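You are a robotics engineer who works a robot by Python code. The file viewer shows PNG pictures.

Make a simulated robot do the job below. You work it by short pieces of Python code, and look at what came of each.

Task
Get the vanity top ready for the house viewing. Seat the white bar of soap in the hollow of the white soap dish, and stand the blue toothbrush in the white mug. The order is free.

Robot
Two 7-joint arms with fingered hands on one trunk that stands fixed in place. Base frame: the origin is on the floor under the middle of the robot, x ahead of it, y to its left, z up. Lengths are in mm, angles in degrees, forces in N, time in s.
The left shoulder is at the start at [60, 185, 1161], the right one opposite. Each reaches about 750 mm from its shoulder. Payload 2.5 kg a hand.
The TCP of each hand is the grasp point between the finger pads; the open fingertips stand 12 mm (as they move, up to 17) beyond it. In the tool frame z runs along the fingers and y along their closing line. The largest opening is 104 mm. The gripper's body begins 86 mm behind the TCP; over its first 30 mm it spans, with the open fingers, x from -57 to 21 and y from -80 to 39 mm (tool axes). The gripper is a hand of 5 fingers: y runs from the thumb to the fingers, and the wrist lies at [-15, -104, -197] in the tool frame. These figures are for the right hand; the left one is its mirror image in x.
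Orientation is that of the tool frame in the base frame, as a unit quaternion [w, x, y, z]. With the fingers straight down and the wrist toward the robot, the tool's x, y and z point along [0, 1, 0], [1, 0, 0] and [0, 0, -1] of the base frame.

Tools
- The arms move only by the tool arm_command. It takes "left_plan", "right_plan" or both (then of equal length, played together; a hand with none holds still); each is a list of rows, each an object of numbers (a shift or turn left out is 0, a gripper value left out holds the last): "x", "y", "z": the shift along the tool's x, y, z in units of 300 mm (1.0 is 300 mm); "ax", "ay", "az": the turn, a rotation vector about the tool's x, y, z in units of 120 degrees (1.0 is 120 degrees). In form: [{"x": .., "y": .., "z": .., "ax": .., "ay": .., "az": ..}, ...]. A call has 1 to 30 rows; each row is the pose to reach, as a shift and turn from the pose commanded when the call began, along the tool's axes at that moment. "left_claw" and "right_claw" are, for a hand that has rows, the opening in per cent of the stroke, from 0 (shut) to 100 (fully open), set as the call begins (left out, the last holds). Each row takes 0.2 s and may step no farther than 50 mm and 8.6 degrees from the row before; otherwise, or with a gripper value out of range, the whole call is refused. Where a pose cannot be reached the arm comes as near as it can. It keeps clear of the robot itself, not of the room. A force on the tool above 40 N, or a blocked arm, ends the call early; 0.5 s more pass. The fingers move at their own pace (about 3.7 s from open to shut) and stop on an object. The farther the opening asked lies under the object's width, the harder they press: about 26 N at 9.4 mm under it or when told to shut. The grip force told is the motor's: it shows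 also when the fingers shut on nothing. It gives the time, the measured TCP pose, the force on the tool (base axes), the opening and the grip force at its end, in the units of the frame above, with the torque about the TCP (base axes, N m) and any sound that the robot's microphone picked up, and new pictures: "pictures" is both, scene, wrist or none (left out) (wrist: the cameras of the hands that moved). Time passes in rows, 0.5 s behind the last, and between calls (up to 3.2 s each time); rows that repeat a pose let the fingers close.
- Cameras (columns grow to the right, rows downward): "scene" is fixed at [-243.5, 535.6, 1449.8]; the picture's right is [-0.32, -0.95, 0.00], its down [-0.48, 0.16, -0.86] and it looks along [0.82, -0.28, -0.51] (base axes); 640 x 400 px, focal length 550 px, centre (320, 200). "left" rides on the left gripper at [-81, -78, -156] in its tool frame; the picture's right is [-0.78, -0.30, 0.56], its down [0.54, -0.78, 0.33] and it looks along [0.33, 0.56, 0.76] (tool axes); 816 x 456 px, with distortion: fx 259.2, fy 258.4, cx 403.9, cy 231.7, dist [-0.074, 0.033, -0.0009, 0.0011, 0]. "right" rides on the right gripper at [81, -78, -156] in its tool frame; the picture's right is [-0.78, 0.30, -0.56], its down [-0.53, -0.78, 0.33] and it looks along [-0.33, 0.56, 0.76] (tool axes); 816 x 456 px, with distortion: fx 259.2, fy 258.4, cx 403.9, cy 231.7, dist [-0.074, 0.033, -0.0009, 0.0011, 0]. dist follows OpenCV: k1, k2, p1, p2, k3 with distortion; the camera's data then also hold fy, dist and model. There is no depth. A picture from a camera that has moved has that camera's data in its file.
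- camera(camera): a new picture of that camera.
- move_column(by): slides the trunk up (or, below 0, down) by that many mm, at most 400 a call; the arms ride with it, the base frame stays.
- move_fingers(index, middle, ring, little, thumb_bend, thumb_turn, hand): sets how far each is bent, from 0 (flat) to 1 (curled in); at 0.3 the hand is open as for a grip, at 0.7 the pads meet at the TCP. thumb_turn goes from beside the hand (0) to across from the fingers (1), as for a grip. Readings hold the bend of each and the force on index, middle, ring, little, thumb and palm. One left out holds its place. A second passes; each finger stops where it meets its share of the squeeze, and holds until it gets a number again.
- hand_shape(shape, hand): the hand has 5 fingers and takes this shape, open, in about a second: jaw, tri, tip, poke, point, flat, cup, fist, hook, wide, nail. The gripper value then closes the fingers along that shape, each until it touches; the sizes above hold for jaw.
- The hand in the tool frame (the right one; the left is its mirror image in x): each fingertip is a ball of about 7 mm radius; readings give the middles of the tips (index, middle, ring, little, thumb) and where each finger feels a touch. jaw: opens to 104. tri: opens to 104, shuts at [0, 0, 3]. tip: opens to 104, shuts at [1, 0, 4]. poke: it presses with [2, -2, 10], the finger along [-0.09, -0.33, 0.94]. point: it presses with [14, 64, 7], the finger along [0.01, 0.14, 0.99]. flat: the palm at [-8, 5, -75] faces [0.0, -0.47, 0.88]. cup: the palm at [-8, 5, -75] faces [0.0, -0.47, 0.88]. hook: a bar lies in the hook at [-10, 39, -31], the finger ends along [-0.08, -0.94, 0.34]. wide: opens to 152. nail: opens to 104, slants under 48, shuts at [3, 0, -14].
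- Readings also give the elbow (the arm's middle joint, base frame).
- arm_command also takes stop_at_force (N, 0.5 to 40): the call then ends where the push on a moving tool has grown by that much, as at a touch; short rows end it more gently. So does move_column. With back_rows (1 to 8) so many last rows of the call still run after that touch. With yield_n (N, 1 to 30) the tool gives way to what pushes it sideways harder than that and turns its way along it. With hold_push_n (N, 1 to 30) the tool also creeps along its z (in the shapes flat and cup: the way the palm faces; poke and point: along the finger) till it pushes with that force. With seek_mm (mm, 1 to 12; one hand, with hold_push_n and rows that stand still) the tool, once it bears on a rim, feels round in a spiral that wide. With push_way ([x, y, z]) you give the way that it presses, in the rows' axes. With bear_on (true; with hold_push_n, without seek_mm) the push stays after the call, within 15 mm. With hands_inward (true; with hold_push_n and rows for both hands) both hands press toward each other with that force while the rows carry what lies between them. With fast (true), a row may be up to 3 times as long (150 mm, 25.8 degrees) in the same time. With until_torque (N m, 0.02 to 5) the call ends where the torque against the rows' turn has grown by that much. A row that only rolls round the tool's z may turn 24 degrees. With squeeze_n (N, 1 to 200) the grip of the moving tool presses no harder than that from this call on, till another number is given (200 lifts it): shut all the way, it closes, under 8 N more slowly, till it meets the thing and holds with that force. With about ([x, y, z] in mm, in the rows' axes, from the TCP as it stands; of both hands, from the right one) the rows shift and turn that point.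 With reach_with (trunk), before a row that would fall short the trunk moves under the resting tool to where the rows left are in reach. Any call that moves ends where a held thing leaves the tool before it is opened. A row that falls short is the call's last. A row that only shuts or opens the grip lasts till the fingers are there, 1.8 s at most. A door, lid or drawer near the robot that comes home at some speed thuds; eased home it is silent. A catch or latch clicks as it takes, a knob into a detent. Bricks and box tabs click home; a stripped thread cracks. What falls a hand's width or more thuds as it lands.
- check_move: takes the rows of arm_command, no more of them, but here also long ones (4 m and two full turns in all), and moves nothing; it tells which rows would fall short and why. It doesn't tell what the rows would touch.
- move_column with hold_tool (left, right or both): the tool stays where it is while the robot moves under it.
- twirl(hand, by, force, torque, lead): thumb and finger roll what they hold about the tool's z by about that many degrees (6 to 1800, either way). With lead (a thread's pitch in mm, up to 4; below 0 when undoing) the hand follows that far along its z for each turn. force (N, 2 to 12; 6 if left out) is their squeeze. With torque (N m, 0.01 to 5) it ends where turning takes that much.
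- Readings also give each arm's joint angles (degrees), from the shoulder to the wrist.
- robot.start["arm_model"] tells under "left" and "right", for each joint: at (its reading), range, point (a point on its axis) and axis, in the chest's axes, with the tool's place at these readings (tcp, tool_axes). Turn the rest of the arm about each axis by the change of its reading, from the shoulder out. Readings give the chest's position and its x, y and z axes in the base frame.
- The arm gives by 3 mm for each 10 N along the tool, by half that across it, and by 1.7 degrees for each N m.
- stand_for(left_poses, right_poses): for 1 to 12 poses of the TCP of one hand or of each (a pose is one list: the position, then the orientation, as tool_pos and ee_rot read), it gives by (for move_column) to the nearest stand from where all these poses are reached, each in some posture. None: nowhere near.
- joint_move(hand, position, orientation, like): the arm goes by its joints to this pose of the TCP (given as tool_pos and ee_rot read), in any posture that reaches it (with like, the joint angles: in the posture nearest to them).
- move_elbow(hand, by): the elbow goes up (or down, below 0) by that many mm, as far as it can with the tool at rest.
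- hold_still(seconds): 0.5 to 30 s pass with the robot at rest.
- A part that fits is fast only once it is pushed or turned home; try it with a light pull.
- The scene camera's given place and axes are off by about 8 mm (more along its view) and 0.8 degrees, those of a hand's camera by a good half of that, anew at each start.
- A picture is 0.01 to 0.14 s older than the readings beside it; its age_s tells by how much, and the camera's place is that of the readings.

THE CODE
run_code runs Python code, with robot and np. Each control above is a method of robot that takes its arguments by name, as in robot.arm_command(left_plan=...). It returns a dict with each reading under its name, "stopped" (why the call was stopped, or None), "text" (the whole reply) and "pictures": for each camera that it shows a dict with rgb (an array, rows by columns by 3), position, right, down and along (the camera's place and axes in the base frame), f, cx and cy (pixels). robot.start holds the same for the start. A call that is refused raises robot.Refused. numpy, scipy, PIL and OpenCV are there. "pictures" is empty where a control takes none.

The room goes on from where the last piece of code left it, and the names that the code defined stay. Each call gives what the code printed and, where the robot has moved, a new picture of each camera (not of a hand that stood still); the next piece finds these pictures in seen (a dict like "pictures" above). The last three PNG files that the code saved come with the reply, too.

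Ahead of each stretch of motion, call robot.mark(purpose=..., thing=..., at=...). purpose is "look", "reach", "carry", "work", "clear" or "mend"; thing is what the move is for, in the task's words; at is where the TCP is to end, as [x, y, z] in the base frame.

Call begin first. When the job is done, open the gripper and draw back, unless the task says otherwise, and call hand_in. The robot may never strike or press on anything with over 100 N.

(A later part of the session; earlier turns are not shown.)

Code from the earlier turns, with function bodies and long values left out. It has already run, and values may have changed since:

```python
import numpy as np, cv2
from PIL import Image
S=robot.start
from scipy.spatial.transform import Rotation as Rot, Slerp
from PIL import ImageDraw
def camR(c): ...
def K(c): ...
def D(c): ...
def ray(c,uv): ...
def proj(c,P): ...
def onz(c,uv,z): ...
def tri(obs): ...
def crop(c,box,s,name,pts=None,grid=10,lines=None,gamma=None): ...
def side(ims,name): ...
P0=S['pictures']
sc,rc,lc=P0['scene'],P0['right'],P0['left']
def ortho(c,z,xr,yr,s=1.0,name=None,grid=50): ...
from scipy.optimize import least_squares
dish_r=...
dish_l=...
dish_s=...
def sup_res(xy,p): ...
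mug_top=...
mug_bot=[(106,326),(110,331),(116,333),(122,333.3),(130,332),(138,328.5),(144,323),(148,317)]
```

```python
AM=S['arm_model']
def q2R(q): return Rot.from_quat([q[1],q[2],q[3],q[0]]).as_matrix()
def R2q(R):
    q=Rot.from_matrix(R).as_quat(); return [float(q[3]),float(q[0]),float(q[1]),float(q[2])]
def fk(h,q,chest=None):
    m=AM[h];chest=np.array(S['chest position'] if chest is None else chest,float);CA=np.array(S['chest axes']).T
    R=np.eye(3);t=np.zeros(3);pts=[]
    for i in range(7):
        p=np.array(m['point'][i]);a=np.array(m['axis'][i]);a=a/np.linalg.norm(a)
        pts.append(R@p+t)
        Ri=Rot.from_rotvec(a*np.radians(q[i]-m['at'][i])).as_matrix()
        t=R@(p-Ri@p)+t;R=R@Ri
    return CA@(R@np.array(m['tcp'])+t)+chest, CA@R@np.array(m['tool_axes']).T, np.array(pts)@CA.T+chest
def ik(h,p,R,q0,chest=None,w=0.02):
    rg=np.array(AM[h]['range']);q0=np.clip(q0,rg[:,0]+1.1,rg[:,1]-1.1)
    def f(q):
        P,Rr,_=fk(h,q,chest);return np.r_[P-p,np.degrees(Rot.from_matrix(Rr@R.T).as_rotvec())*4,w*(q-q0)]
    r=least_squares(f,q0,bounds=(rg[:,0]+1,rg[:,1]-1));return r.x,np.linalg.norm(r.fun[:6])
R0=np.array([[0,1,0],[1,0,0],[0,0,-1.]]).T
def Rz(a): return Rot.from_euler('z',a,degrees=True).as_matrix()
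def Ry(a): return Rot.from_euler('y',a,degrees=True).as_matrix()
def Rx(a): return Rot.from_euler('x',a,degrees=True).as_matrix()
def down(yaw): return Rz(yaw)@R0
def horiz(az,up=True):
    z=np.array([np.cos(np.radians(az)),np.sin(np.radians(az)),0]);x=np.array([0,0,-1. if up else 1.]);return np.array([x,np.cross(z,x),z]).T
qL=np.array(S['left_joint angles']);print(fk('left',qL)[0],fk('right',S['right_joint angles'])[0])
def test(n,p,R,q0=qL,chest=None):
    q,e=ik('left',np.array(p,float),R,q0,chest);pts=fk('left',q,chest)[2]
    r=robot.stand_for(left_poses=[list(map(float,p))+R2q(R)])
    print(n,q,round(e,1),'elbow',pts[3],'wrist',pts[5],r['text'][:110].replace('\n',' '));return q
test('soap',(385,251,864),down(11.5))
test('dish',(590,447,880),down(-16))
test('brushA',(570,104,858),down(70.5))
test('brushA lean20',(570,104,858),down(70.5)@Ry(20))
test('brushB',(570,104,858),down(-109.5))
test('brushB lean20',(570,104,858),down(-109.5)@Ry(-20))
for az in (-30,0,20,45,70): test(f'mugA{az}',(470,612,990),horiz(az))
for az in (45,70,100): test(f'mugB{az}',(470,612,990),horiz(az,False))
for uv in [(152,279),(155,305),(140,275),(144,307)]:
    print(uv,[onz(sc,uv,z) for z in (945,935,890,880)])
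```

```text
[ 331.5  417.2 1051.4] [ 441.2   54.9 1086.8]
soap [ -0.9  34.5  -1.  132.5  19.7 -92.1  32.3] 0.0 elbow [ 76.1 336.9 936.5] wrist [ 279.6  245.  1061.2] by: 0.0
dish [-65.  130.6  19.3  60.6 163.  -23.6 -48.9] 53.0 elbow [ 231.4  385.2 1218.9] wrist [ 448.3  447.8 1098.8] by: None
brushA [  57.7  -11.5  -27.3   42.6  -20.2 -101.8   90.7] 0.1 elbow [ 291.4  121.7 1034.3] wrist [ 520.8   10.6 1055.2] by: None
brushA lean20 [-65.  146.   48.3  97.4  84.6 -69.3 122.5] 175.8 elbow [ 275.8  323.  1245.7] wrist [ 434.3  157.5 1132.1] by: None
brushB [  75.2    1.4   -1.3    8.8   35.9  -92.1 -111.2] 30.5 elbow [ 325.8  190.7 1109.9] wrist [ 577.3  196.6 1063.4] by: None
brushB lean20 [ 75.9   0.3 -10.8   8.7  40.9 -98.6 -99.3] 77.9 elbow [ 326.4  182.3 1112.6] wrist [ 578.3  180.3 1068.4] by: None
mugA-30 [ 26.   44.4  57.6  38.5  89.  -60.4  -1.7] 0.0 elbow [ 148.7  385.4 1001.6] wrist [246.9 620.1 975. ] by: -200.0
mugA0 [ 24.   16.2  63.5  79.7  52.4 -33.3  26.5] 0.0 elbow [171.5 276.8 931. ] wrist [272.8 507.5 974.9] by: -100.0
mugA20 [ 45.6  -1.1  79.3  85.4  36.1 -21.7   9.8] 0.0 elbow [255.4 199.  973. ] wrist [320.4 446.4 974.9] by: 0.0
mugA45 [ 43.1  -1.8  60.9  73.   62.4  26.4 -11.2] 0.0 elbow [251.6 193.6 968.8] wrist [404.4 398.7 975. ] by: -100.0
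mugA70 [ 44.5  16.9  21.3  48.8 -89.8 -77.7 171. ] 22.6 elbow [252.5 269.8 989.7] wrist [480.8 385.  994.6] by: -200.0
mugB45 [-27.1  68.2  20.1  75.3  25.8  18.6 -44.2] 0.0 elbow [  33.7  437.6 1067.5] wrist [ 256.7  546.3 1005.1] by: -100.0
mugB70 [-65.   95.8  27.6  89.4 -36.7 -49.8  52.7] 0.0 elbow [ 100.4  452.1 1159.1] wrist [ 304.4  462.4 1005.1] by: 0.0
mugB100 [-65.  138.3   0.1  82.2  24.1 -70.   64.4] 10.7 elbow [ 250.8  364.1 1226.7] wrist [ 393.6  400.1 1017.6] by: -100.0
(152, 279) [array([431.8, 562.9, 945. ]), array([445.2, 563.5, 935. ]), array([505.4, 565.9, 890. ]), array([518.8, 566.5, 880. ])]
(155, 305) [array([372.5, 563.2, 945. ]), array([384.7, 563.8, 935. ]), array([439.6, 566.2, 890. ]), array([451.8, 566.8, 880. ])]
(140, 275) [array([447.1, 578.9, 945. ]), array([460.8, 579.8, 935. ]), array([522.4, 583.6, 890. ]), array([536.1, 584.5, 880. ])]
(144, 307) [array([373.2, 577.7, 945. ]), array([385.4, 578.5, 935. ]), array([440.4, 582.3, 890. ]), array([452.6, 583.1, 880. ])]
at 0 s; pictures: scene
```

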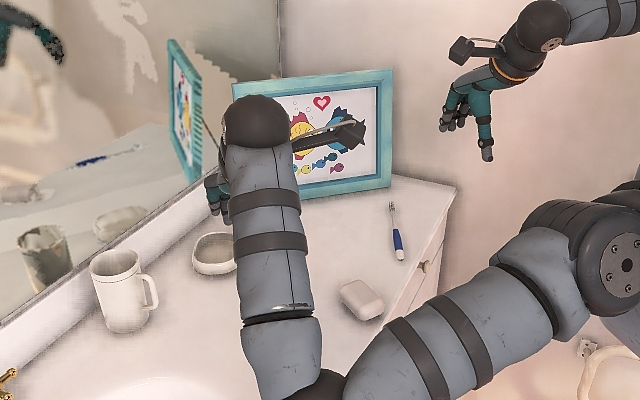

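```python
CMD={h:(np.array(S[h+'_tool_pos'],float),q2R(S[h+'_ee_rot'])) for h in ('left','right')}
def row(h,p,R):
    p0,R0_=CMD[h];d=R0_.T@(np.array(p,float)-p0)/300;a=np.degrees(Rot.from_matrix(R0_.T@R).as_rotvec())/120
    return dict(x=float(d[0]),y=float(d[1]),z=float(d[2]),ax=float(a[0]),ay=float(a[1]),az=float(a[2]))
def chk(h,poses):
    try:
        r=robot.check_move(**{h+'_plan':[row(h,p,R) for p,R in poses]});return r['text']
    except robot.Refused as e: return 'REFUSED '+str(e)
up=np.array([0,0,1.])
soap=np.array([385,251,864.]);dish=np.array([590,447,880.])
for lean in (0,10,20,30):
  L=Ry(-lean)
  print('lean',lean,(down(101.5)@L)[:,2])
  a,b=down(101.5)@L,down(74)@L
  print(chk('left',[(soap+80*up,a),(soap,a),(soap+70*up,a),(dish+60*up,b),(dish,b)]))
  print(robot.stand_for(left_poses=[list(soap)+R2q(a)])['text'],robot.stand_for(left_poses=[list(dish)+R2q(b)])['text'],robot.stand_for(left_poses=[[570,104,858]+R2q(down(70.5)@L)])['text'])
```

```text
lean 0 [ 0.  0. -1.]
every row is in reach
left fingertips at the last pose, as now bent (base frame): [[611.0, 500.0, 878.0], [595.0, 506.0, 877.0], [579.0, 512.0, 881.0], [563.0, 513.0, 900.0], [573.0, 390.0, 879.0]]
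by: 0.0 by: None by: None
lean 10 [ 0.2  0.  -1. ]
left hand would fall short: row 1, 2, 3, 5 (row 1: joint 1, 7 at its end (1 is at the shoulder); short by 8.0 mm and 4.0 degrees; another posture of the arm reaches the last pose; with reach_with the robot looks for a place from which the rows are in reach)
left fingertips at the last pose, as now bent (base frame): [[611.0, 500.0, 880.0], [596.0, 506.0, 876.0], [579.0, 512.0, 877.0], [561.0, 514.0, 893.0], [573.0, 390.0, 879.0]]
by: 0.0 by: -100.0 by: -200.0
lean 20 [ 0.3  0.1 -0.9]
left hand would fall short: row 1, 2, 3 (row 1: joint 6, 7 at its end (1 is at the shoulder); short by 18.0 mm and 9.0 degrees; another posture of the arm reaches the last pose; with reach_with the robot looks for a place from which the rows are in reach)
left fingertips at the last pose, as now bent (base frame): [[612.0, 500.0, 881.0], [597.0, 506.0, 874.0], [580.0, 511.0, 872.0], [560.0, 514.0, 884.0], [573.0, 389.0, 879.0]]
by: 0.0 by: -100.0 by: 0.0
lean 30 [ 0.5  0.1 -0.9]
left hand would fall short: row 1, 2, 3, 4, 5 (row 1: joint 4 at its end (1 is at the shoulder); short by 115.0 mm and 58.0 degrees; another posture of the arm reaches the last pose; with reach_with the robot looks for a place from which the rows are in reach)
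left fingertips at the last pose, as now bent (base frame): [[612.0, 500.0, 882.0], [598.0, 505.0, 872.0], [582.0, 511.0, 867.0], [560.0, 514.0, 876.0], [574.0, 389.0, 880.0]]
by: 0.0 by: -100.0 by: 0.0
at 0 s; pictures: scene
```

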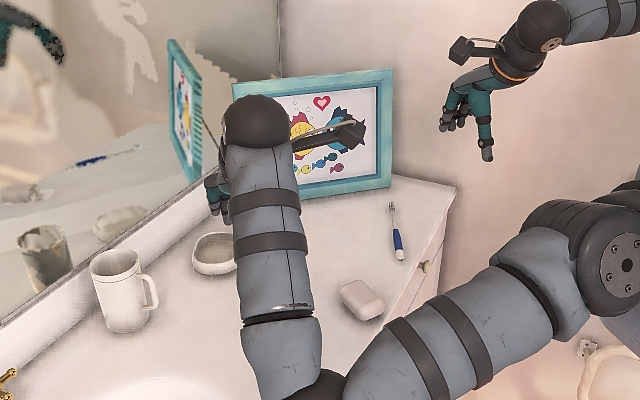

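```python
def ik_sw(h,p,R,sw,q0,chest=None):
    # swivel 0 = elbow down, 90 = elbow out, 180 = up
    m=AM[h];sh=fk(h,m['at'],chest)[2][1];sg=1 if h=='left' else -1
    W=p+R@np.array([15*sg,-104,-197.]);u=(W-sh)/np.linalg.norm(W-sh)
    d=-up+u*(u@up);d/=np.linalg.norm(d);o=np.cross(u,d)*sg
    e=np.cos(np.radians(sw))*d+np.sin(np.radians(sw))*o
    rg=np.array(m['range'])
    def f(q):
        P,Rr,pts=fk(h,q,chest);v=pts[3]-sh;v-=u*(v@u);v/=np.linalg.norm(v)
        return np.r_[P-p,np.degrees(Rot.from_matrix(Rr@R.T).as_rotvec())*4,100*(v-e)]
    r=least_squares(f,np.clip(q0,rg[:,0]+1,rg[:,1]-1),bounds=(rg[:,0],rg[:,1]),max_nfev=60);return r.x,np.linalg.norm(r.fun),np.linalg.norm(W-sh)
def scan(n,p,R,chest=None,q0=(30,10,10,80,0,-80,60),h='left'):
    print(n);q=np.array(q0,float)
    for sw in (0,30,60,90,120,150):
        q,e,dd=ik_sw(h,np.array(p,float),R,sw,q,chest);print('  ',sw,q,round(e,1),round(dd),fk(h,q,chest)[2][3])
scan('soap w lean0',soap,down(101.5))
scan('soap w lean12',soap,down(101.5)@Ry(-12))
scan('dish lean12',dish,down(74)@Ry(-12))
scan('brush',(570,104,858),down(70.5))
scan('mug',(470,612,990),horiz(10))
for t in (0,6,10,15):
    print(t,chk('left',[(soap+80*up,down(11.5)),(soap,down(11.5)),(soap+60*up,down(11.5)),(dish+50*up,down(-16)@Rx(-t)),(dish,down(-16)@Rx(-t))]))
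```

```text
soap w lean0
   0 [  19.8  -14.6    4.7  107.2  -61.  -115.    67.9] 31.7 348 [167.  118.1 920.1]
   30 [  16.3   -6.6    0.4  108.4  -50.8 -115.    73.6] 73.9 348 [154.3 153.7 907.8]
   60 [  65.    48.1  -82.   107.6   57.7 -115.   157.8] 44.9 348 [ 237.7  372.1 1079.6]
   90 [  76.8   44.8  -94.4  106.2   66.7 -115.   163.1] 2.5 348 [ 259.6  360.5 1111. ]
   120 [ 103.9   35.9 -130.3  106.1   85.   -92.6  169. ] 0.0 348 [ 283.8  330.6 1201.7]
   150 [ 114.5   22.6 -147.   104.9   97.4  -78.6  169.4] 18.0 348 [ 297.4  278.1 1249.5]
soap w lean12
   0 [  12.1   -8.6   -3.8  116.3  -53.5 -115.    80.2] 16.9 314 [135.2 143.  902.9]
   30 [   8.3    4.    -9.2  118.2  -39.1 -115.    91.3] 56.9 314 [118.4 200.1 895.8]
   60 [  57.9   51.3  -78.   117.2   45.4 -115.   164.8] 41.9 314 [ 217.9  382.8 1065.2]
   90 [  73.6   47.5  -93.9  115.3   56.7 -115.   172. ] 5.0 314 [ 248.3  370.1 1102.6]
   120 [ 101.5   41.  -126.   110.7   75.2  -94.7  172. ] 28.9 314 [ 272.2  349.4 1191. ]
   150 [ 115.8   24.4 -147.   106.6   92.4  -77.6  172. ] 39.8 314 [ 292.5  286.1 1253.4]
dish lean12
   0 [ 52.4  17.5  12.9  51.6 -22.8 -74.7  56.3] 0.0 490 [ 274.6  269.7 1018.6]
   30 [ 52.6  30.  -14.4  51.6   0.8 -77.2  69.7] 0.0 490 [ 259.1  315.3 1031.4]
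   60 [ 60.3  40.9 -46.2  51.6  24.4 -74.3  83.1] 0.0 490 [ 252.1  350.3 1065.9]
   90 [ 76.1  46.2 -84.4  51.6  47.5 -66.5  94.5] 0.0 490 [ 255.5  365.6 1113.2]
   120 [  93.3   43.1 -123.7   51.7   70.6  -55.1  102.3] 0.0 490 [ 268.4  356.9 1160.4]
   150 [  99.5   34.3 -147.    47.1   91.   -48.2  101.5] 12.5 490 [ 288.5  327.6 1181. ]
brush
   0 [ 55.7 -17.2 -11.6  42.5 -37.3 -98.6  85. ] 0.0 504 [ 282.7  100.6 1030.9]
   30 [  60.2   -7.8  -38.8   42.5   -7.5 -102.9   95.4] 0.0 504 [ 298.2  135.6 1041. ]
   60 [  68.5   -1.4  -66.2   42.6   22.7 -101.4  106.5] 0.0 504 [ 313.4  159.6 1068.4]
   90 [ 78.8   0.4 -94.1  42.6  51.8 -94.7 115.4] 0.0 504 [ 324.5  166.5 1105.7]
   120 [  88.7   -2.8 -122.    42.6   79.6  -84.7  120. ] 0.0 504 [ 328.3  154.2 1143.1]
   150 [  95.7   -9.9 -147.    42.5  105.3  -74.8  119.7] 3.3 504 [ 324.3  127.4 1169.2]
mug
   0 [ 14.9  17.6  48.8  84.2  13.7 -17.6  76.9] 0.0 417 [137.2 280.6 918.7]
   30 [  1.   32.6  31.8  84.2 -27.1 -20.4 142.7] 0.0 417 [ 80.5 338.7 938.1]
   60 [ -9.   48.7  19.2  85.6 -34.1 -31.2 172. ] 8.3 417 [ 51.1 391.4 985.4]
   90 [-15.1  60.5  16.   88.6 -20.5 -37.6 172. ] 38.1 417 [  44.8  422.1 1030.9]
   120 [-18.6  71.3  13.3  89.2  -8.6 -41.4 172. ] 70.3 417 [  51.8  441.6 1075.4]
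   150 [-15.1  81.    5.   87.4   2.1 -43.3 172. ] 103.5 417 [  68.4  451.4 1115.5]
0 left hand would fall short: row 5 (row 5: the arm is stretched; short by 39.0 mm and 0.0 degrees; no clear posture reaches the last pose from here; it does with the tool turned by [29.0, -8.0, 0.0] degrees about the base axes; with reach_with the robot looks for a place from which the rows are in reach)
left fingertips at the last pose, as now bent (base frame): [[643.0, 425.0, 879.0], [649.0, 441.0, 878.0], [654.0, 457.0, 882.0], [656.0, 472.0, 901.0], [532.0, 463.0, 879.0]]
6 every row is in reach
left fingertips at the last pose, as now bent (base frame): [[643.0, 425.0, 885.0], [649.0, 441.0, 884.0], [654.0, 457.0, 888.0], [653.0, 473.0, 906.0], [533.0, 462.0, 873.0]]
10 every row is in reach
left fingertips at the last pose, as now bent (base frame): [[643.0, 425.0, 889.0], [649.0, 441.0, 888.0], [654.0, 457.0, 892.0], [652.0, 473.0, 910.0], [534.0, 462.0, 869.0]]
15 every row is in reach
left fingertips at the last pose, as now bent (base frame): [[642.0, 425.0, 894.0], [648.0, 441.0, 893.0], [652.0, 457.0, 897.0], [649.0, 474.0, 915.0], [535.0, 462.0, 864.0]]
at 0 s; pictures: scene
```

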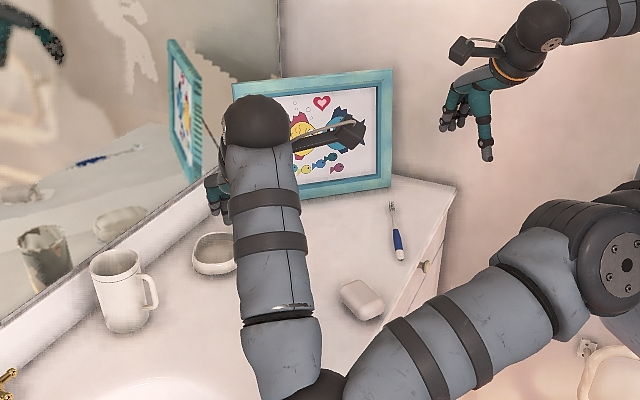

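```python
from scipy.interpolate import CubicSpline, PchipInterpolator
LAST=dict(S);LOG=[]
def upd(r):
    global LAST
    LAST.update({k:v for k,v in r.items() if k!='pictures'})
    for h in ('left','right'):
        if h+'_tool_pos' in r: CMD[h]=(np.array(r[h+'_tool_pos'],float),q2R(r[h+'_ee_rot']))
    return r
def ease(t): return t*t*(3-2*t)
def bez(P,t):
    P=[np.array(p,float) for p in P]
    while len(P)>1: P=[(1-t)*a+t*b for a,b in zip(P[:-1],P[1:])]
    return P[0]
def slerp(A,B,t): return A@Rot.from_rotvec(t*Rot.from_matrix(A.T@B).as_rotvec()).as_matrix()
def trap(t,a=0.25):
    v=1/(1-a)
    return v*t*t/(2*a) if t<a else (1-v*(1-t)**2/(2*a) if t>1-a else v*(t-a/2))
def path(h,ctrl,R1,n,rot=(0,1)):
    p0,Ra=CMD[h];out=[]
    for i in range(1,n+1):
        t=i/n;s=trap(t);sr=trap(float(np.clip((t-rot[0])/(rot[1]-rot[0]),0,1)),0.15)
        out.append((bez([p0]+list(ctrl),s),slerp(Ra,R1,sr)))
    return out
def steps(h,poses):
    P=[CMD[h]]+poses
    return max(np.linalg.norm(a[0]-b[0]) for a,b in zip(P[:-1],P[1:])),max(np.degrees(Rot.from_matrix(a[1].T@b[1]).magnitude()) for a,b in zip(P[:-1],P[1:]))
def go(left=None,right=None,**kw):
    a={}
    if left: a['left_plan']=[row('left',p,R) for p,R in left]
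    if right: a['right_plan']=[row('right',p,R) for p,R in right]
    r=upd(robot.arm_command(**a,**kw));show(r);return r
def show(r,h='left'):
    print('stopped',r['stopped'],'t',r['time_s'])
    print('\n'.join(l for l in r['text'].split('\n') if not l.startswith('right' if h=='left' else 'left') and not l.startswith('time') and not l.startswith('chest axes')))
Rs=down(-78.5)@Ry(-10);Rd=down(74)@Ry(-10)
Rb=down(70.5)
seq=[(soap+60*up,Rs),(soap,Rs),(soap+50*up,Rs),((soap+dish)/2+70*up,down(0)@Ry(-10)),(dish+50*up,Rd),(dish,Rd),(dish+[8,8,-8],Rd),(dish+60*up,Rd)]
print(chk('left',seq))
scan('soap',soap,Rs,q0=(20,50,-20,88,40,-90,-60))
pp=path('left',[soap+[0,20,130],soap+60*up],Rs,13);print(steps('left',pp),chk('left',pp))
print(robot.check_move(left_plan=[row('left',*pp[0])]).keys())
```

```text
every row is in reach
left fingertips at the last pose, as now bent (base frame): [[611.0, 500.0, 940.0], [595.0, 506.0, 936.0], [579.0, 512.0, 937.0], [561.0, 514.0, 953.0], [573.0, 389.0, 939.0]]
soap
   0 [  25.3   25.6    8.7   87.2   63.4 -115.   -65.2] 37.3 409 [181.2 303.8 949.2]
   30 [  25.5   33.8    2.5   86.9   73.6 -112.3  -62.2] 0.0 409 [174.3 335.2 966.2]
   60 [ 30.6  53.4 -23.5  86.9  95.5 -91.3 -60.2] 0.0 409 [ 160.5  396.4 1024.8]
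   90 [ 60.8  67.2 -72.7  86.9 118.  -71.1 -66.3] 0.0 409 [ 169.3  425.9 1105.1]
   120 [ 106.5   61.7 -136.9   86.9  146.7  -55.4  -82.1] 0.0 409 [ 198.2  415.6 1185.4]
   150 [ 110.2   51.6 -147.    81.4  158.1  -56.3  -87.4] 32.5 409 [ 230.9  389.3 1204.8]
(np.float64(29.1350089255808), np.float64(7.150976101088256)) every row is in reach
left fingertips at the last pose, as now bent (base frame): [[389.0, 192.0, 923.0], [406.0, 195.0, 919.0], [423.0, 197.0, 920.0], [440.0, 204.0, 936.0], [372.0, 308.0, 923.0]]
dict_keys(['stopped', 'text', 'every row is in reach', 'left fingertips at the last pose, as now bent (base frame)', 'pictures'])
at 0 s; pictures: scene
```

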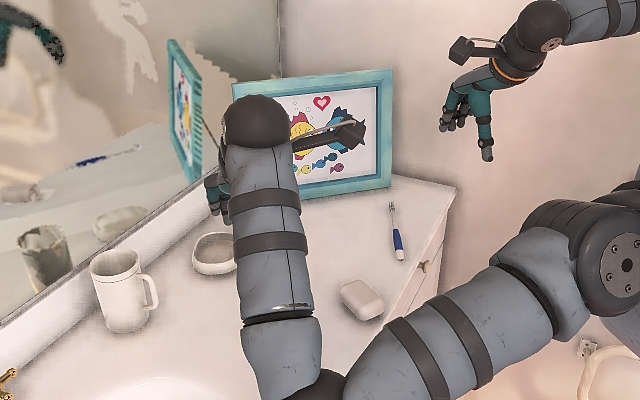

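```python
pre=soap+50*up
robot.mark(purpose='reach',thing='white bar of soap',at=[float(v) for v in pre])
r=upd(robot.hand_shape(shape='tri',hand='left'));print(r['left_fingertips'],r['left_bend'])
pp=path('left',[soap+[0,15,125],pre],Rs,13)
r=go(left=pp,left_claw=72)
```

```text
[[-8.6, 58.3, 3.0], [9.5, 59.2, 3.7], [24.2, -6.2, -52.1], [37.1, -8.1, -55.2], [0.0, -59.5, 2.3]] [0.31, 0.3, 0.93, 0.92, 0.3, 0.97]
stopped None t 4.6
left_tool_pos: [384.5, 250.3, 913.1]
left_ee_rot: [0.008, 0.992, 0.098, -0.085]
left_force: [0.0, -0.1, -0.1]
left_moment: [-0.04, -0.01, -0.02]
left_finger_gap: 76.4
left_finger_force: 0.1
left_shape: tri
left_bend: [0.41, 0.41, 0.95, 0.96, 0.4, 0.99]
left_finger forces: [0.0, 0.1, 0.0, 0.0, 0.1, 0.0]
left_fingertips: [[-9.7, 44.2, 3.8], [9.3, 44.3, 3.3], [24.9, -7.0, -55.4], [35.2, -7.6, -61.6], [0.3, -45.2, 2.3]]
left_joint angles: [-60.2, 116.5, 37.2, 92.4, 146.0, -58.8, -76.7]
left_elbow: [183.4, 422.1, 1215.3]
left joints allow a turn about the tool's z of: [30.0, -50.0]
trunk travel left (down, up): [-716.0, 134.0]
chest position: [2.0, 1.8, 1160.8]
at 5 s; pictures: scene, left
```

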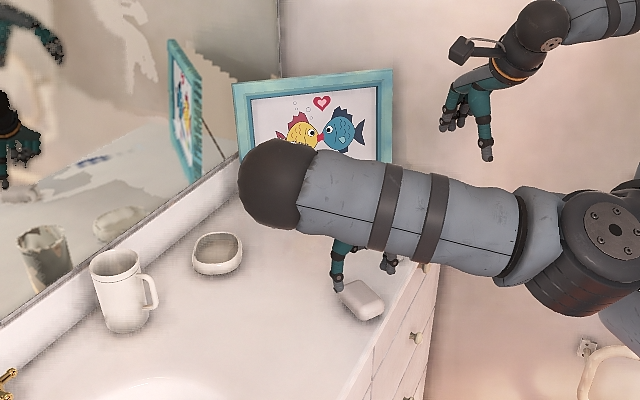

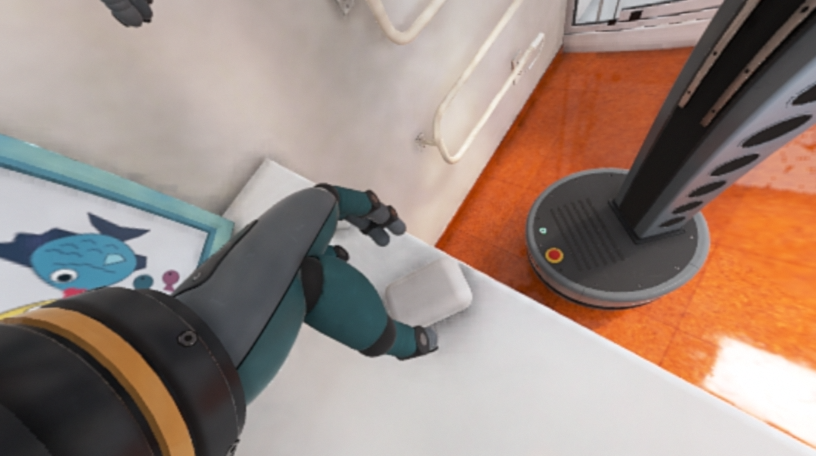

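```python
P1=dict(seen);P1['right']=robot.camera(camera='right')['pictures']['right'];ST1=dict(LAST)
def tips(st,h='left'): return np.array(st[h+'_fingertips'])@q2R(st[h+'_ee_rot']).T+st[h+'_tool_pos']
def ball(c,P,r=7):
    d=P-c['position'];d/=np.linalg.norm(d);a=np.cross(d,[0.3,0.1,1]);a/=np.linalg.norm(a);b=np.cross(d,a)
    t=np.linspace(0,2*np.pi,25)[:,None];return proj(c,P+r*(np.cos(t)*a+np.sin(t)*b))
T=tips(ST1)
crop(P1['left'],(340,180,490,370),5,'l.png',lines=[ball(P1['left'],T[i]) for i in (0,1,4)],gamma=1)
side([crop(P1['scene'],(320,235,410,330),8,None,lines=[ball(P1['scene'],T[i]) for i in (0,1,4)]),crop(P1['right'],(0,180,220,380),4,None,grid=20,lines=[ball(P1['right'],T[i]) for i in (0,1,4)])],'s.png')
side([crop(P1['left'],(20,200,250,320),4,None),crop(P1['left'],(520,200,600,290),6,None),crop(P1['left'],(240,140,300,190),6,None)],'f.png')
```

```text
at 5 s; pictures: l.png, s.png, f.png
```

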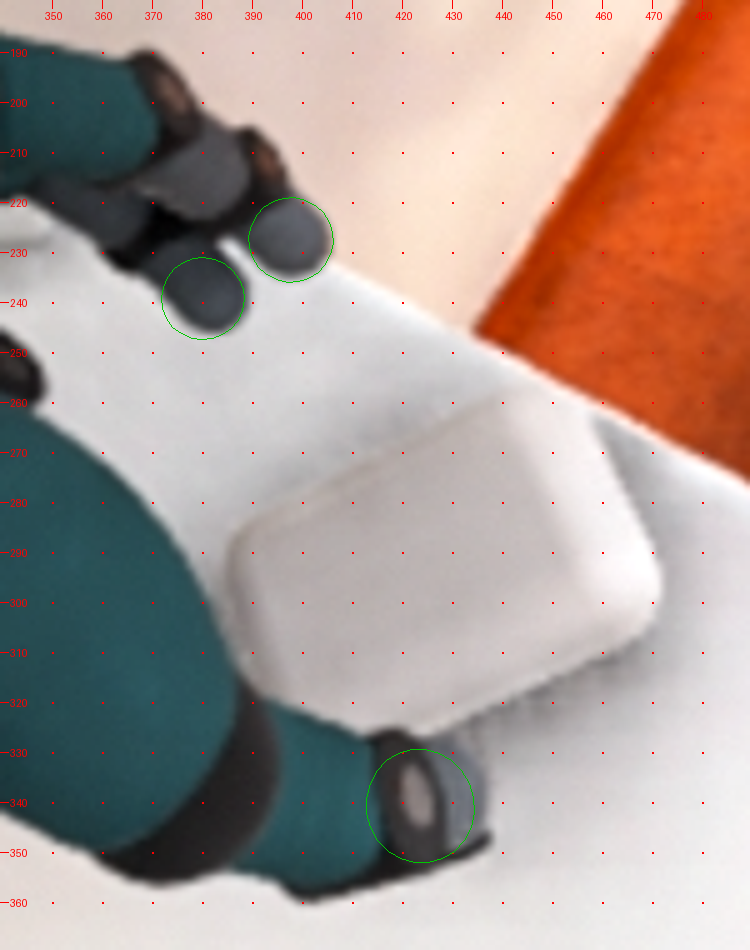

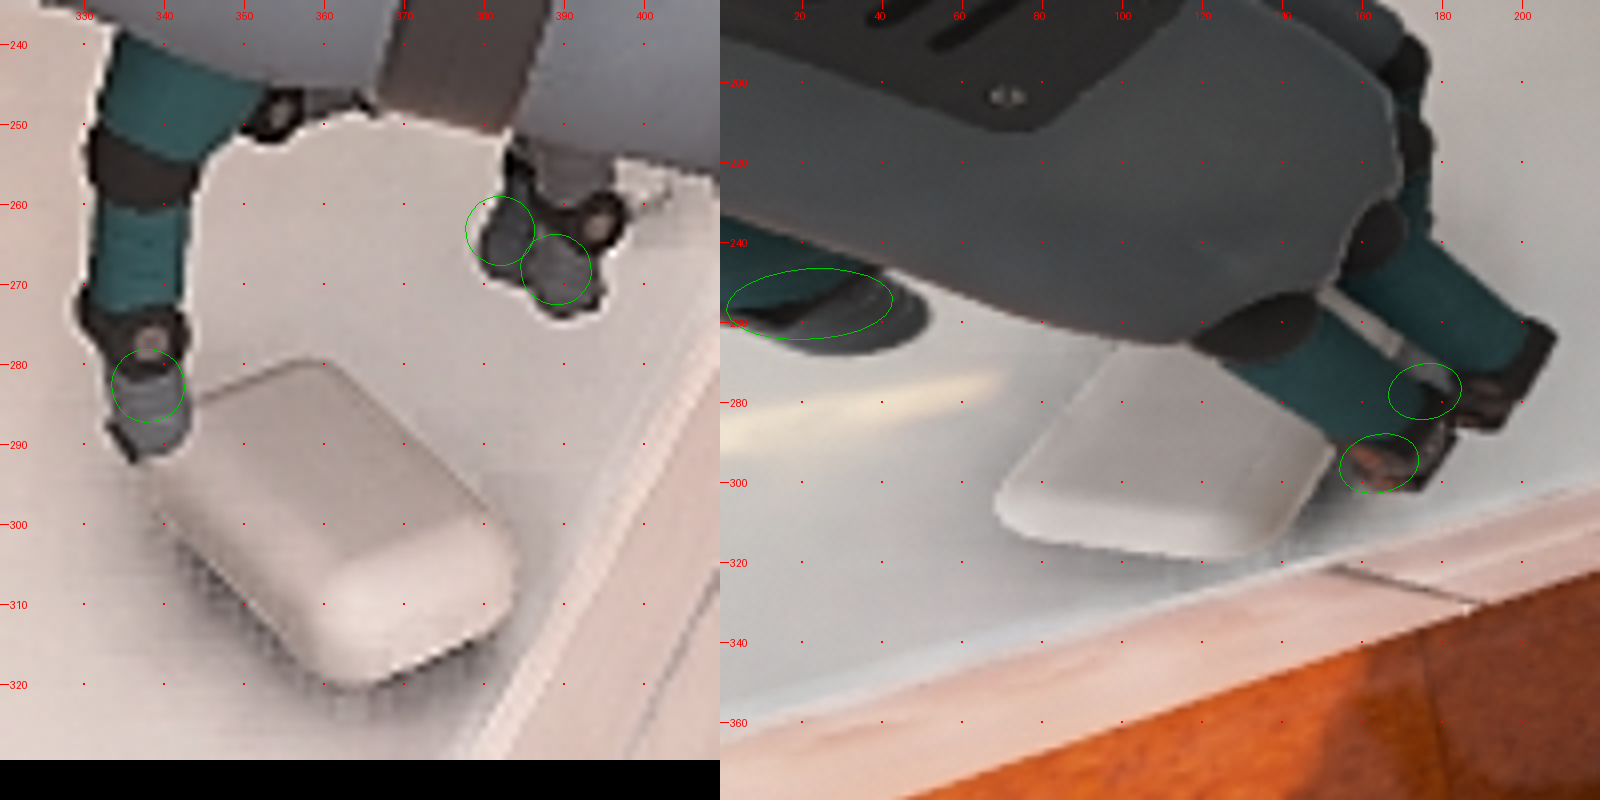

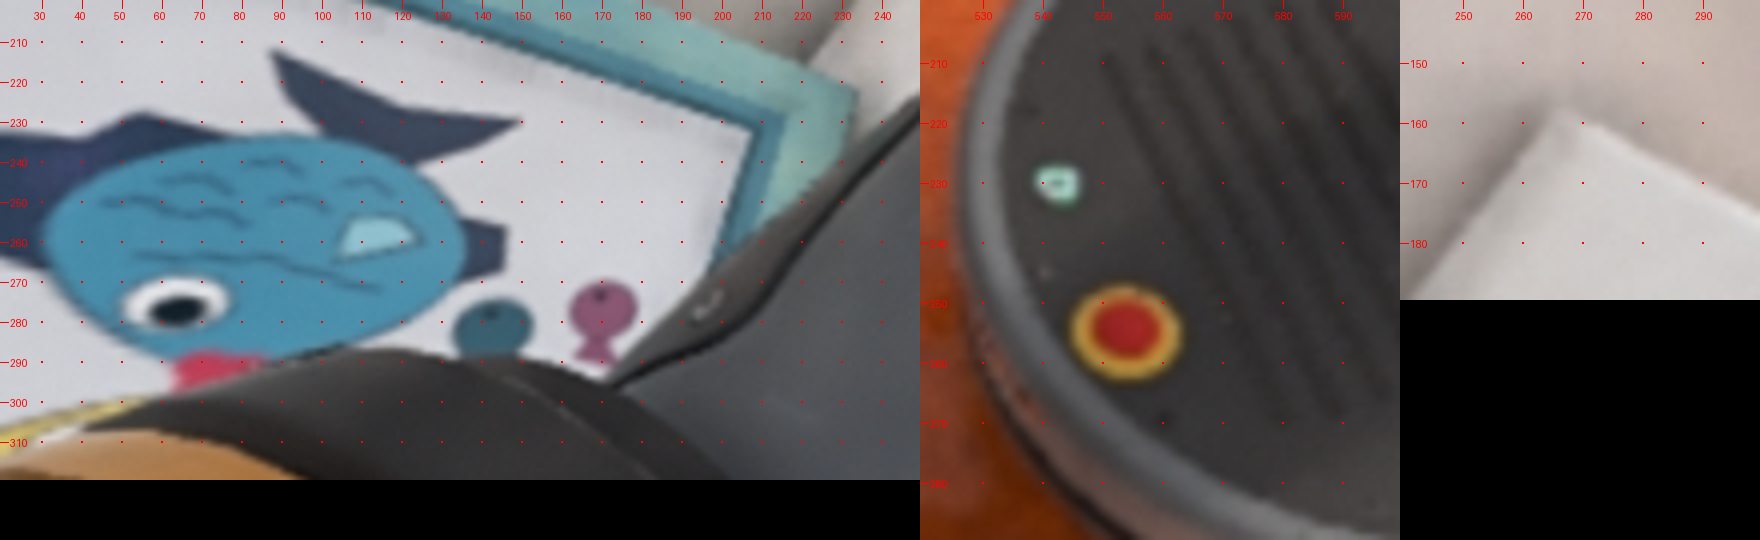

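```python
side([crop(rc,(290,15,425,175),5,None),crop(lc,(405,0,515,100),6,None)],'a.png')
side([crop(P1['scene'],(265,85,385,190),7,None),crop(rc,(190,405,255,450),7,None),crop(lc,(715,305,816,355),6,None)],'b.png')
crop(P1['scene'],(180,220,255,290),10,'c.png',gamma=1)
```

```text
at 5 s; pictures: a.png, b.png, c.png
```

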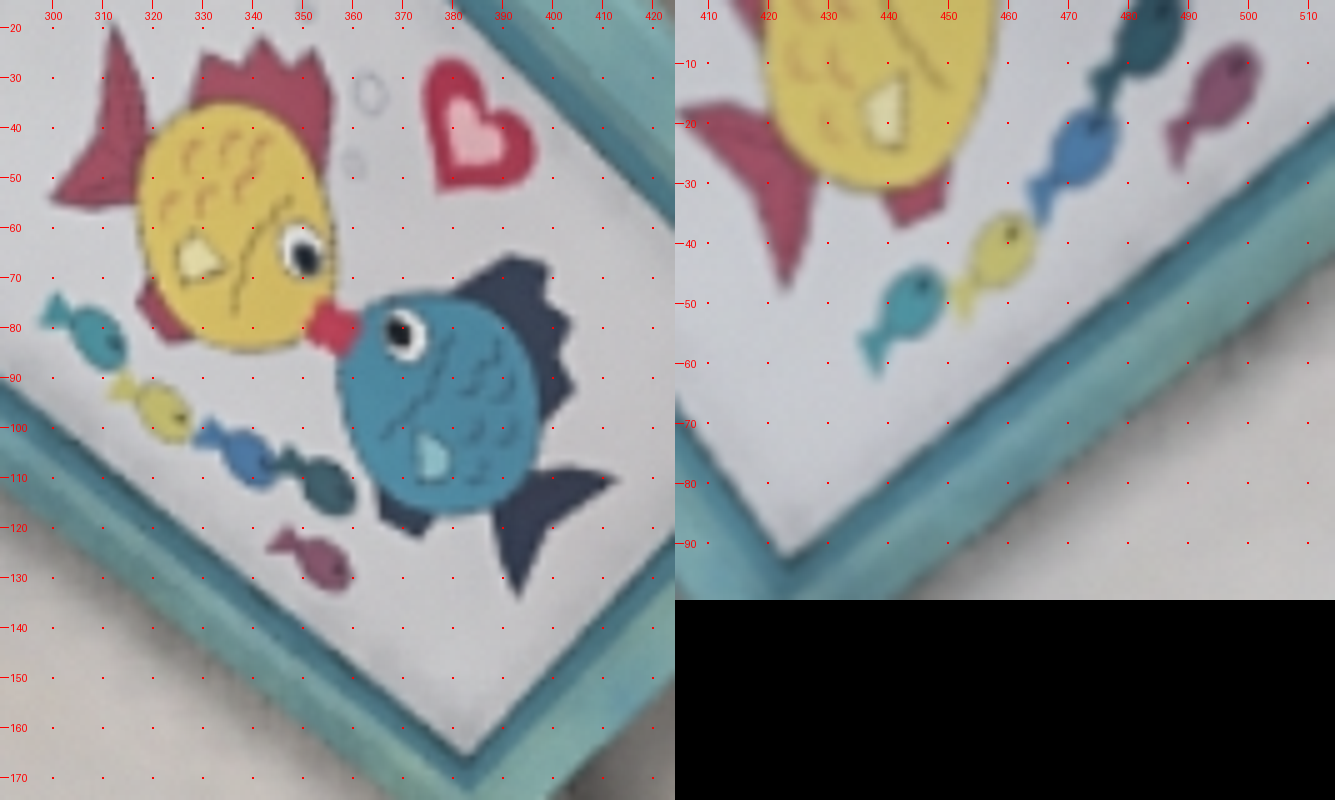

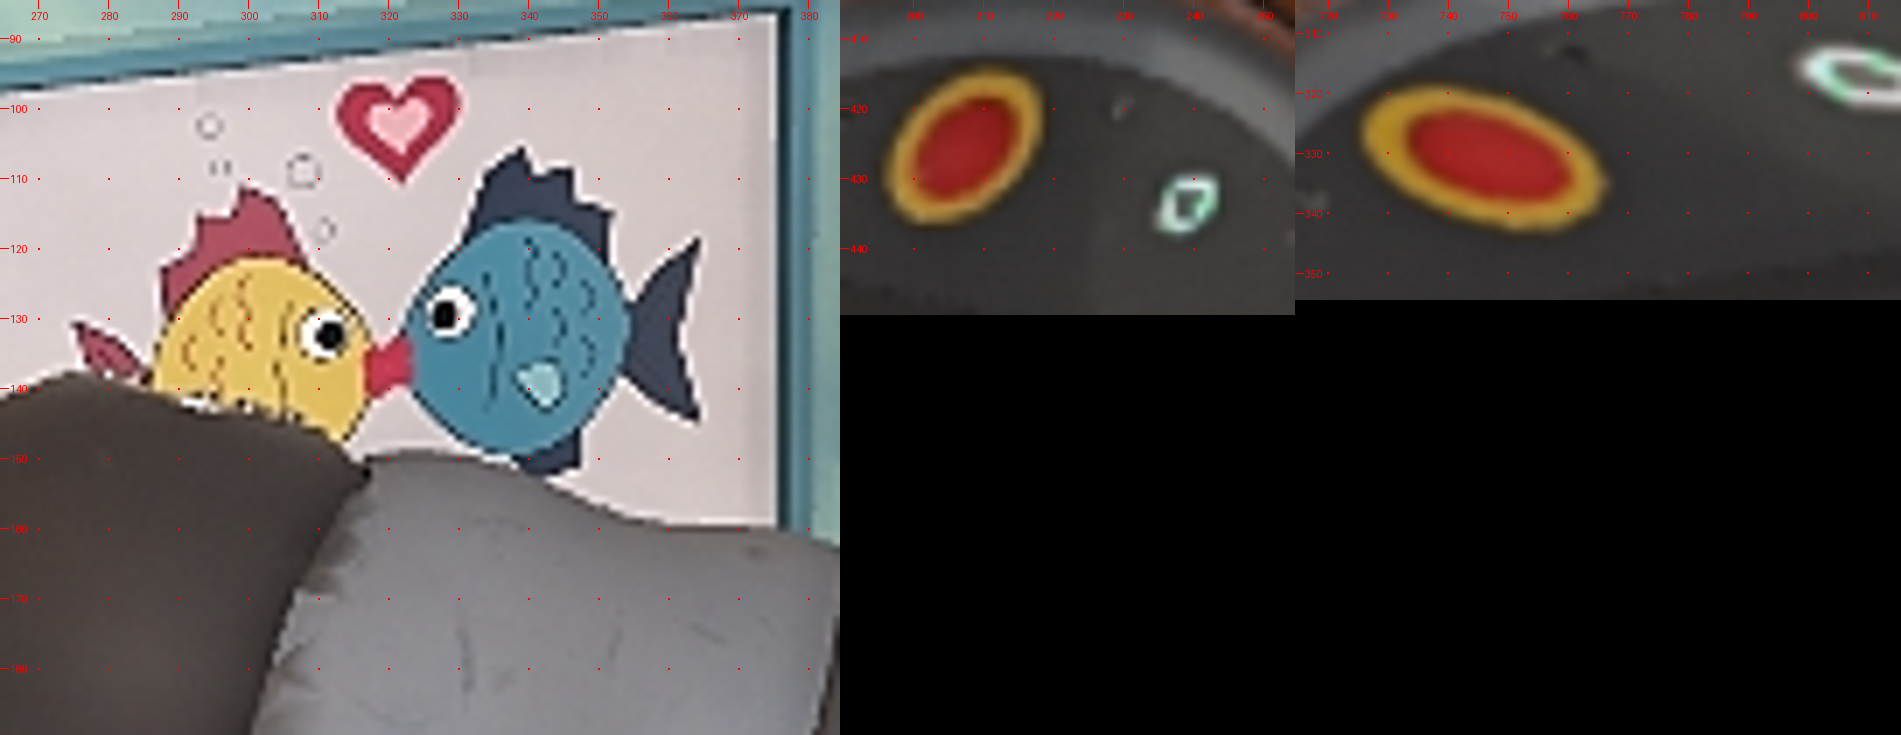

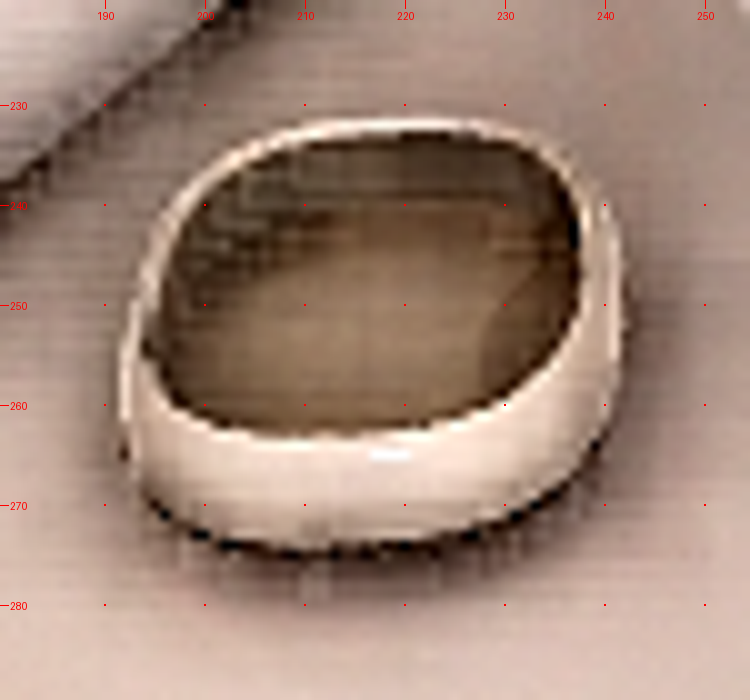

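```python
V={'s':('scene',sc),'r0':('right',rc),'l0':('left',lc),'l1':('left',P1['left'])}
LM={
 'beye':{'s':(328,129.3),'r0':(369.5,81),'l1':(64,277)},
 'yeye':{'s':(311.5,132.3),'r0':(350.5,66)},
 'heart':{'s':(321.7,110.8),'r0':(377.2,53)},
 'tailu':{'s':(364.5,118),'r0':(413.5,110.5),'l1':(86.5,211.5)},
 'taild':{'s':(364.5,145),'r0':(393,134.5),'l1':(150,230)},
 'peye':{'r0':(357.3,128.3),'l0':(498,10.3),'l1':(169.5,273)},
 'teye':{'r0':(312.3,83),'l0':(445.7,47)},
 'y2eye':{'r0':(325.6,98),'l0':(460.7,38.3)},
 'ytail':{'r0':(299.3,54.5),'l0':(423,48.5)},
 'ytailu':{'r0':(312,18),'s':(274.5,130.3),'l0':(404.5,17.5)},
 'estop':{'r0':(207.2,425.3),'l0':(745.3,330.7),'l1':(553.8,255)},
 'green':{'r0':(239,433.7),'l1':(542.2,230.2),'l0':(808.5,317)},
 'bh':{'s':(394.7,228.5),'r0':(320.3,230.6),'l0':(601,60.2)},
 'bt':{'s':(399,249.2),'r0':(285,255.6),'l0':(617.3,93.7)},
}
KN=[('l1',T[0],(397.8,227.2),1),('l1',T[1],(381,238.5),1.5),('s',T[0],(390,270),1.5),('s',T[1],(383.5,265.3),1.5)]
soap_sil={'s':[(345,284),(352,281),(358,279.3),(362,281),(370,289),(378,297),(383.5,304),(383,311),(378,314.5),(370,318),(363,320.3),(358,318),(350,310),(342,302),(338.7,294),(340,288)],
'r0':[(105,262),(85,285),(72,300),(68,306),(72,312.5),(80,315),(100,317.7),(120,320),(133,318),(141,311),(155,289),(168,268),(170,261),(163,254),(145,248.7),(127,244.7),(117,248)],
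'l0':[(560,186),(568,178),(576,174.3),(583,176.5),(600,186.5),(618,198.5),(624.5,208),(621,216),(610,225),(600,232.7),(593,234.3),(586,232),(570,220),(555,208),(549.7,200)],
'l1':[(385,292),(388,284.5),(400,277),(420,267),(436,258.7),(458,264),(465,278),(471.5,294),(470,304),(462,310.5),(445,318),(428,325),(386,305)]}
dish_s=[(232,235),(225,232.8),(218,232.6),(210,233.5),(204,236),(199,240),(196,246),(194,253),(194.5,257),(198,260.5),(205,262.5),(212,263),(220,262.3),(228,260),(233,256.7),(237,251),(237.7,245),(236.5,239.5)]
dish_sil={'s':dish_s,'r0':dish_r,'l0':dish_l}
CN=['scene','right','left']
def corr(name,c,E=None):
    e=(ERR if E is None else E)[CN.index(name)];R=camR(c);u,_,vt=np.linalg.svd(R);R=u@vt
    d=dict(c);d['position']=c['position']+R@e[:3];R2=R@Rot.from_rotvec(np.radians(e[3:])).as_matrix()
    d['right'],d['down'],d['along']=R2.T;return d
def nrm(c,uvs):
    p=cv2.undistortPointsIter(np.array(uvs,float).reshape(-1,1,2),K(c),D(c),None,None,(3,100,1e-9))[:,0];d=np.c_[p,np.ones(len(p))];return d/np.linalg.norm(d,axis=1)[:,None]
def box_res(c,uvs,cen,R,half,rad):
    d=nrm(c,uvs)@camR(c).T@R;o=R.T@(c['position']-cen);t0=-(d@o)
    P=o+d[:,None]*(t0[:,None]+np.linspace(-45,45,181))[...,None];q=abs(P)-(half-rad)
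    return (np.linalg.norm(np.maximum(q,0),axis=2)+np.minimum(q.max(2),0)-rad).min(1)
def rim_res(c,uvs,p):
    d=nrm(c,uvs)@camR(c).T;P=c['position']+d*((p[6]-c['position'][2])/d[:,2])[:,None];return sup_res(P[:,:2],p[:6])
def bundle():
    global ERR,SO,DI,LMP
    names=list(LM);X0=np.array([tri([(V[v][1],uv) for v,uv in LM[n].items()])[0] for n in names])
    sig=np.array([[5,5,8,.5,.5,.5],[3,3,3,.3,.3,.3],[3,3,3,.3,.3,.3]])
    def f(x):
        E=x[:18].reshape(3,6);so=x[18:26];di=x[26:33];X=x[33:].reshape(-1,3);C={k:corr(n,c,E) for k,(n,c) in V.items()};res=[(E/sig).ravel()]
        for n,P in zip(names,X):
            for v,uv in LM[n].items(): res.append((proj(C[v],P)[0]-uv)/0.6)
        for v,P,uv,s in KN: res.append((proj(C[v],P)[0]-uv)/s)
        for v,u in soap_sil.items(): res.append(box_res(C[v],u,so[:3],Rz(so[3]),so[4:7],so[7])/1.0)
        for v,u in dish_sil.items(): res.append(rim_res(C[v],u,di)/1.5)
        return np.concatenate(res)
    r=least_squares(f,np.r_[np.zeros(18),385,251,862,11.5,36,24,12,9,590,447,-16,46,37,2.6,870,X0.ravel()],loss='soft_l1',max_nfev=40)
    x=r.x;ERR=x[:18].reshape(3,6);SO=x[18:26];DI=x[26:33];LMP=dict(zip(names,x[33:].reshape(-1,3)))
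    sd=np.sqrt(np.diag(np.linalg.inv(r.jac.T@r.jac)))
    with np.printoptions(precision=2): print(ERR,'\nsoap',SO,sd[18:26],'\ndish',DI,sd[26:33],'\nrms',np.std(r.fun),abs(r.fun).max())
    print({k:LMP[k] for k in LMP if k in('bh','bt','estop','green') or k[0]=='_'})
bundle()
```

```text
[[-0.49 -5.53  2.92 -0.17  0.04  0.47]
 [ 7.28 -1.59 -8.65  0.02 -0.23  0.29]
 [ 0.95 -0.35 -5.35 -0.35 -0.22  0.36]] 
soap [384.02 253.1  862.54  11.05  37.28  24.2   14.72  12.03] [0.99 0.87 2.42 0.72 0.54 0.48 0.84 1.25] 
dish [593.24 449.21 -16.51  46.56  38.22   2.58 871.78] [2.38 1.52 1.61 0.6  0.51 0.13 2.51] 
rms 0.5596150158005819 2.8840009230304218
{'estop': array([161.1,  45.5, 220.7]), 'green': array([162.3, -43.6, 224.2]), 'bh': array([560.4, 105.8, 856.3]), 'bt': array([495.2, 130.6, 856.6])}
at 5 s; pictures: none, as the robot has not moved
```

```python
g=np.array([384.0,253.0,866.5]);Rs=down(-78.8)@Ry(-10)
robot.mark(purpose='reach',thing='white bar of soap',at=g.tolist())
pp=path('left',[g],Rs,5);print(chk('left',pp))
r=go(left=pp,left_claw=60)
if r['stopped'] is None:
    r=go(left=[CMD['left']],left_claw=0,squeeze_n=10)
```

```text
every row is in reach
left fingertips at the last pose, as now bent (base frame): [[383.0, 209.0, 865.0], [401.0, 211.0, 862.0], [416.0, 267.0, 917.0], [428.0, 271.0, 922.0], [374.0, 299.0, 865.0]]
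stopped None t 6.1
left_tool_pos: [384.2, 255.2, 867.8]
left_ee_rot: [0.01, 0.991, 0.098, -0.087]
left_force: [0.4, 0.1, 0.0]
left_moment: [0.02, 0.0, -0.01]
left_finger_gap: 63.3
left_finger_force: 0.1
left_shape: tri
left_bend: [0.46, 0.46, 0.95, 0.96, 0.45, 0.99]
left_finger forces: [0.1, 0.0, 0.1, 0.0, 0.0, 0.1]
left_fingertips: [[-9.3, 37.7, 4.2], [9.0, 38.3, 3.2], [24.9, -6.7, -56.5], [35.2, -7.6, -61.6], [0.6, -38.6, 3.1]]
left_joint angles: [-65.8, 120.9, 31.7, 88.8, 153.9, -52.8, -87.0]
left_elbow: [202.4, 412.1, 1210.0]
left joints allow a turn about the tool's z of: [10.0, -60.0]
trunk travel left (down, up): [-716.0, 134.0]
chest position: [2.2, 1.8, 1161.0]
stopped None t 7.8
left_tool_pos: [384.2, 255.1, 867.9]
left_ee_rot: [0.01, 0.991, 0.098, -0.087]
left_force: [-0.6, 0.6, 0.4]
left_mean force: [0.03, 0.04, -0.01]
left_moment: [-0.03, -0.03, -0.02]
left_finger_gap: 41.1
left_finger_force: 10.4
left_shape: tri
left_bend: [0.55, 0.55, 0.99, 1.0, 0.54, 1.0]
left_finger forces: [5.2, 5.2, 0.1, 0.0, 10.2, 0.0]
left_fingertips: [[-8.9, 26.7, 4.1], [8.7, 27.9, 3.9], [25.1, -6.6, -61.3], [36.2, -7.4, -66.7], [-0.2, -30.4, 2.3]]
left_touch: [[-9.5, 21.7, 3.9], [9.0, 22.3, 4.6], -, -, [-0.6, -25.8, 2.7]]
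left_joint angles: [-65.8, 120.8, 31.8, 88.8, 153.8, -52.8, -86.9]
left_elbow: [200.4, 411.2, 1204.5]
left joints allow a turn about the tool's z of: [10.0, -60.0]
trunk travel left (down, up): [-716.0, 134.0]
chest position: [2.2, 1.8, 1161.0]
at 8 s; pictures: scene, left
```

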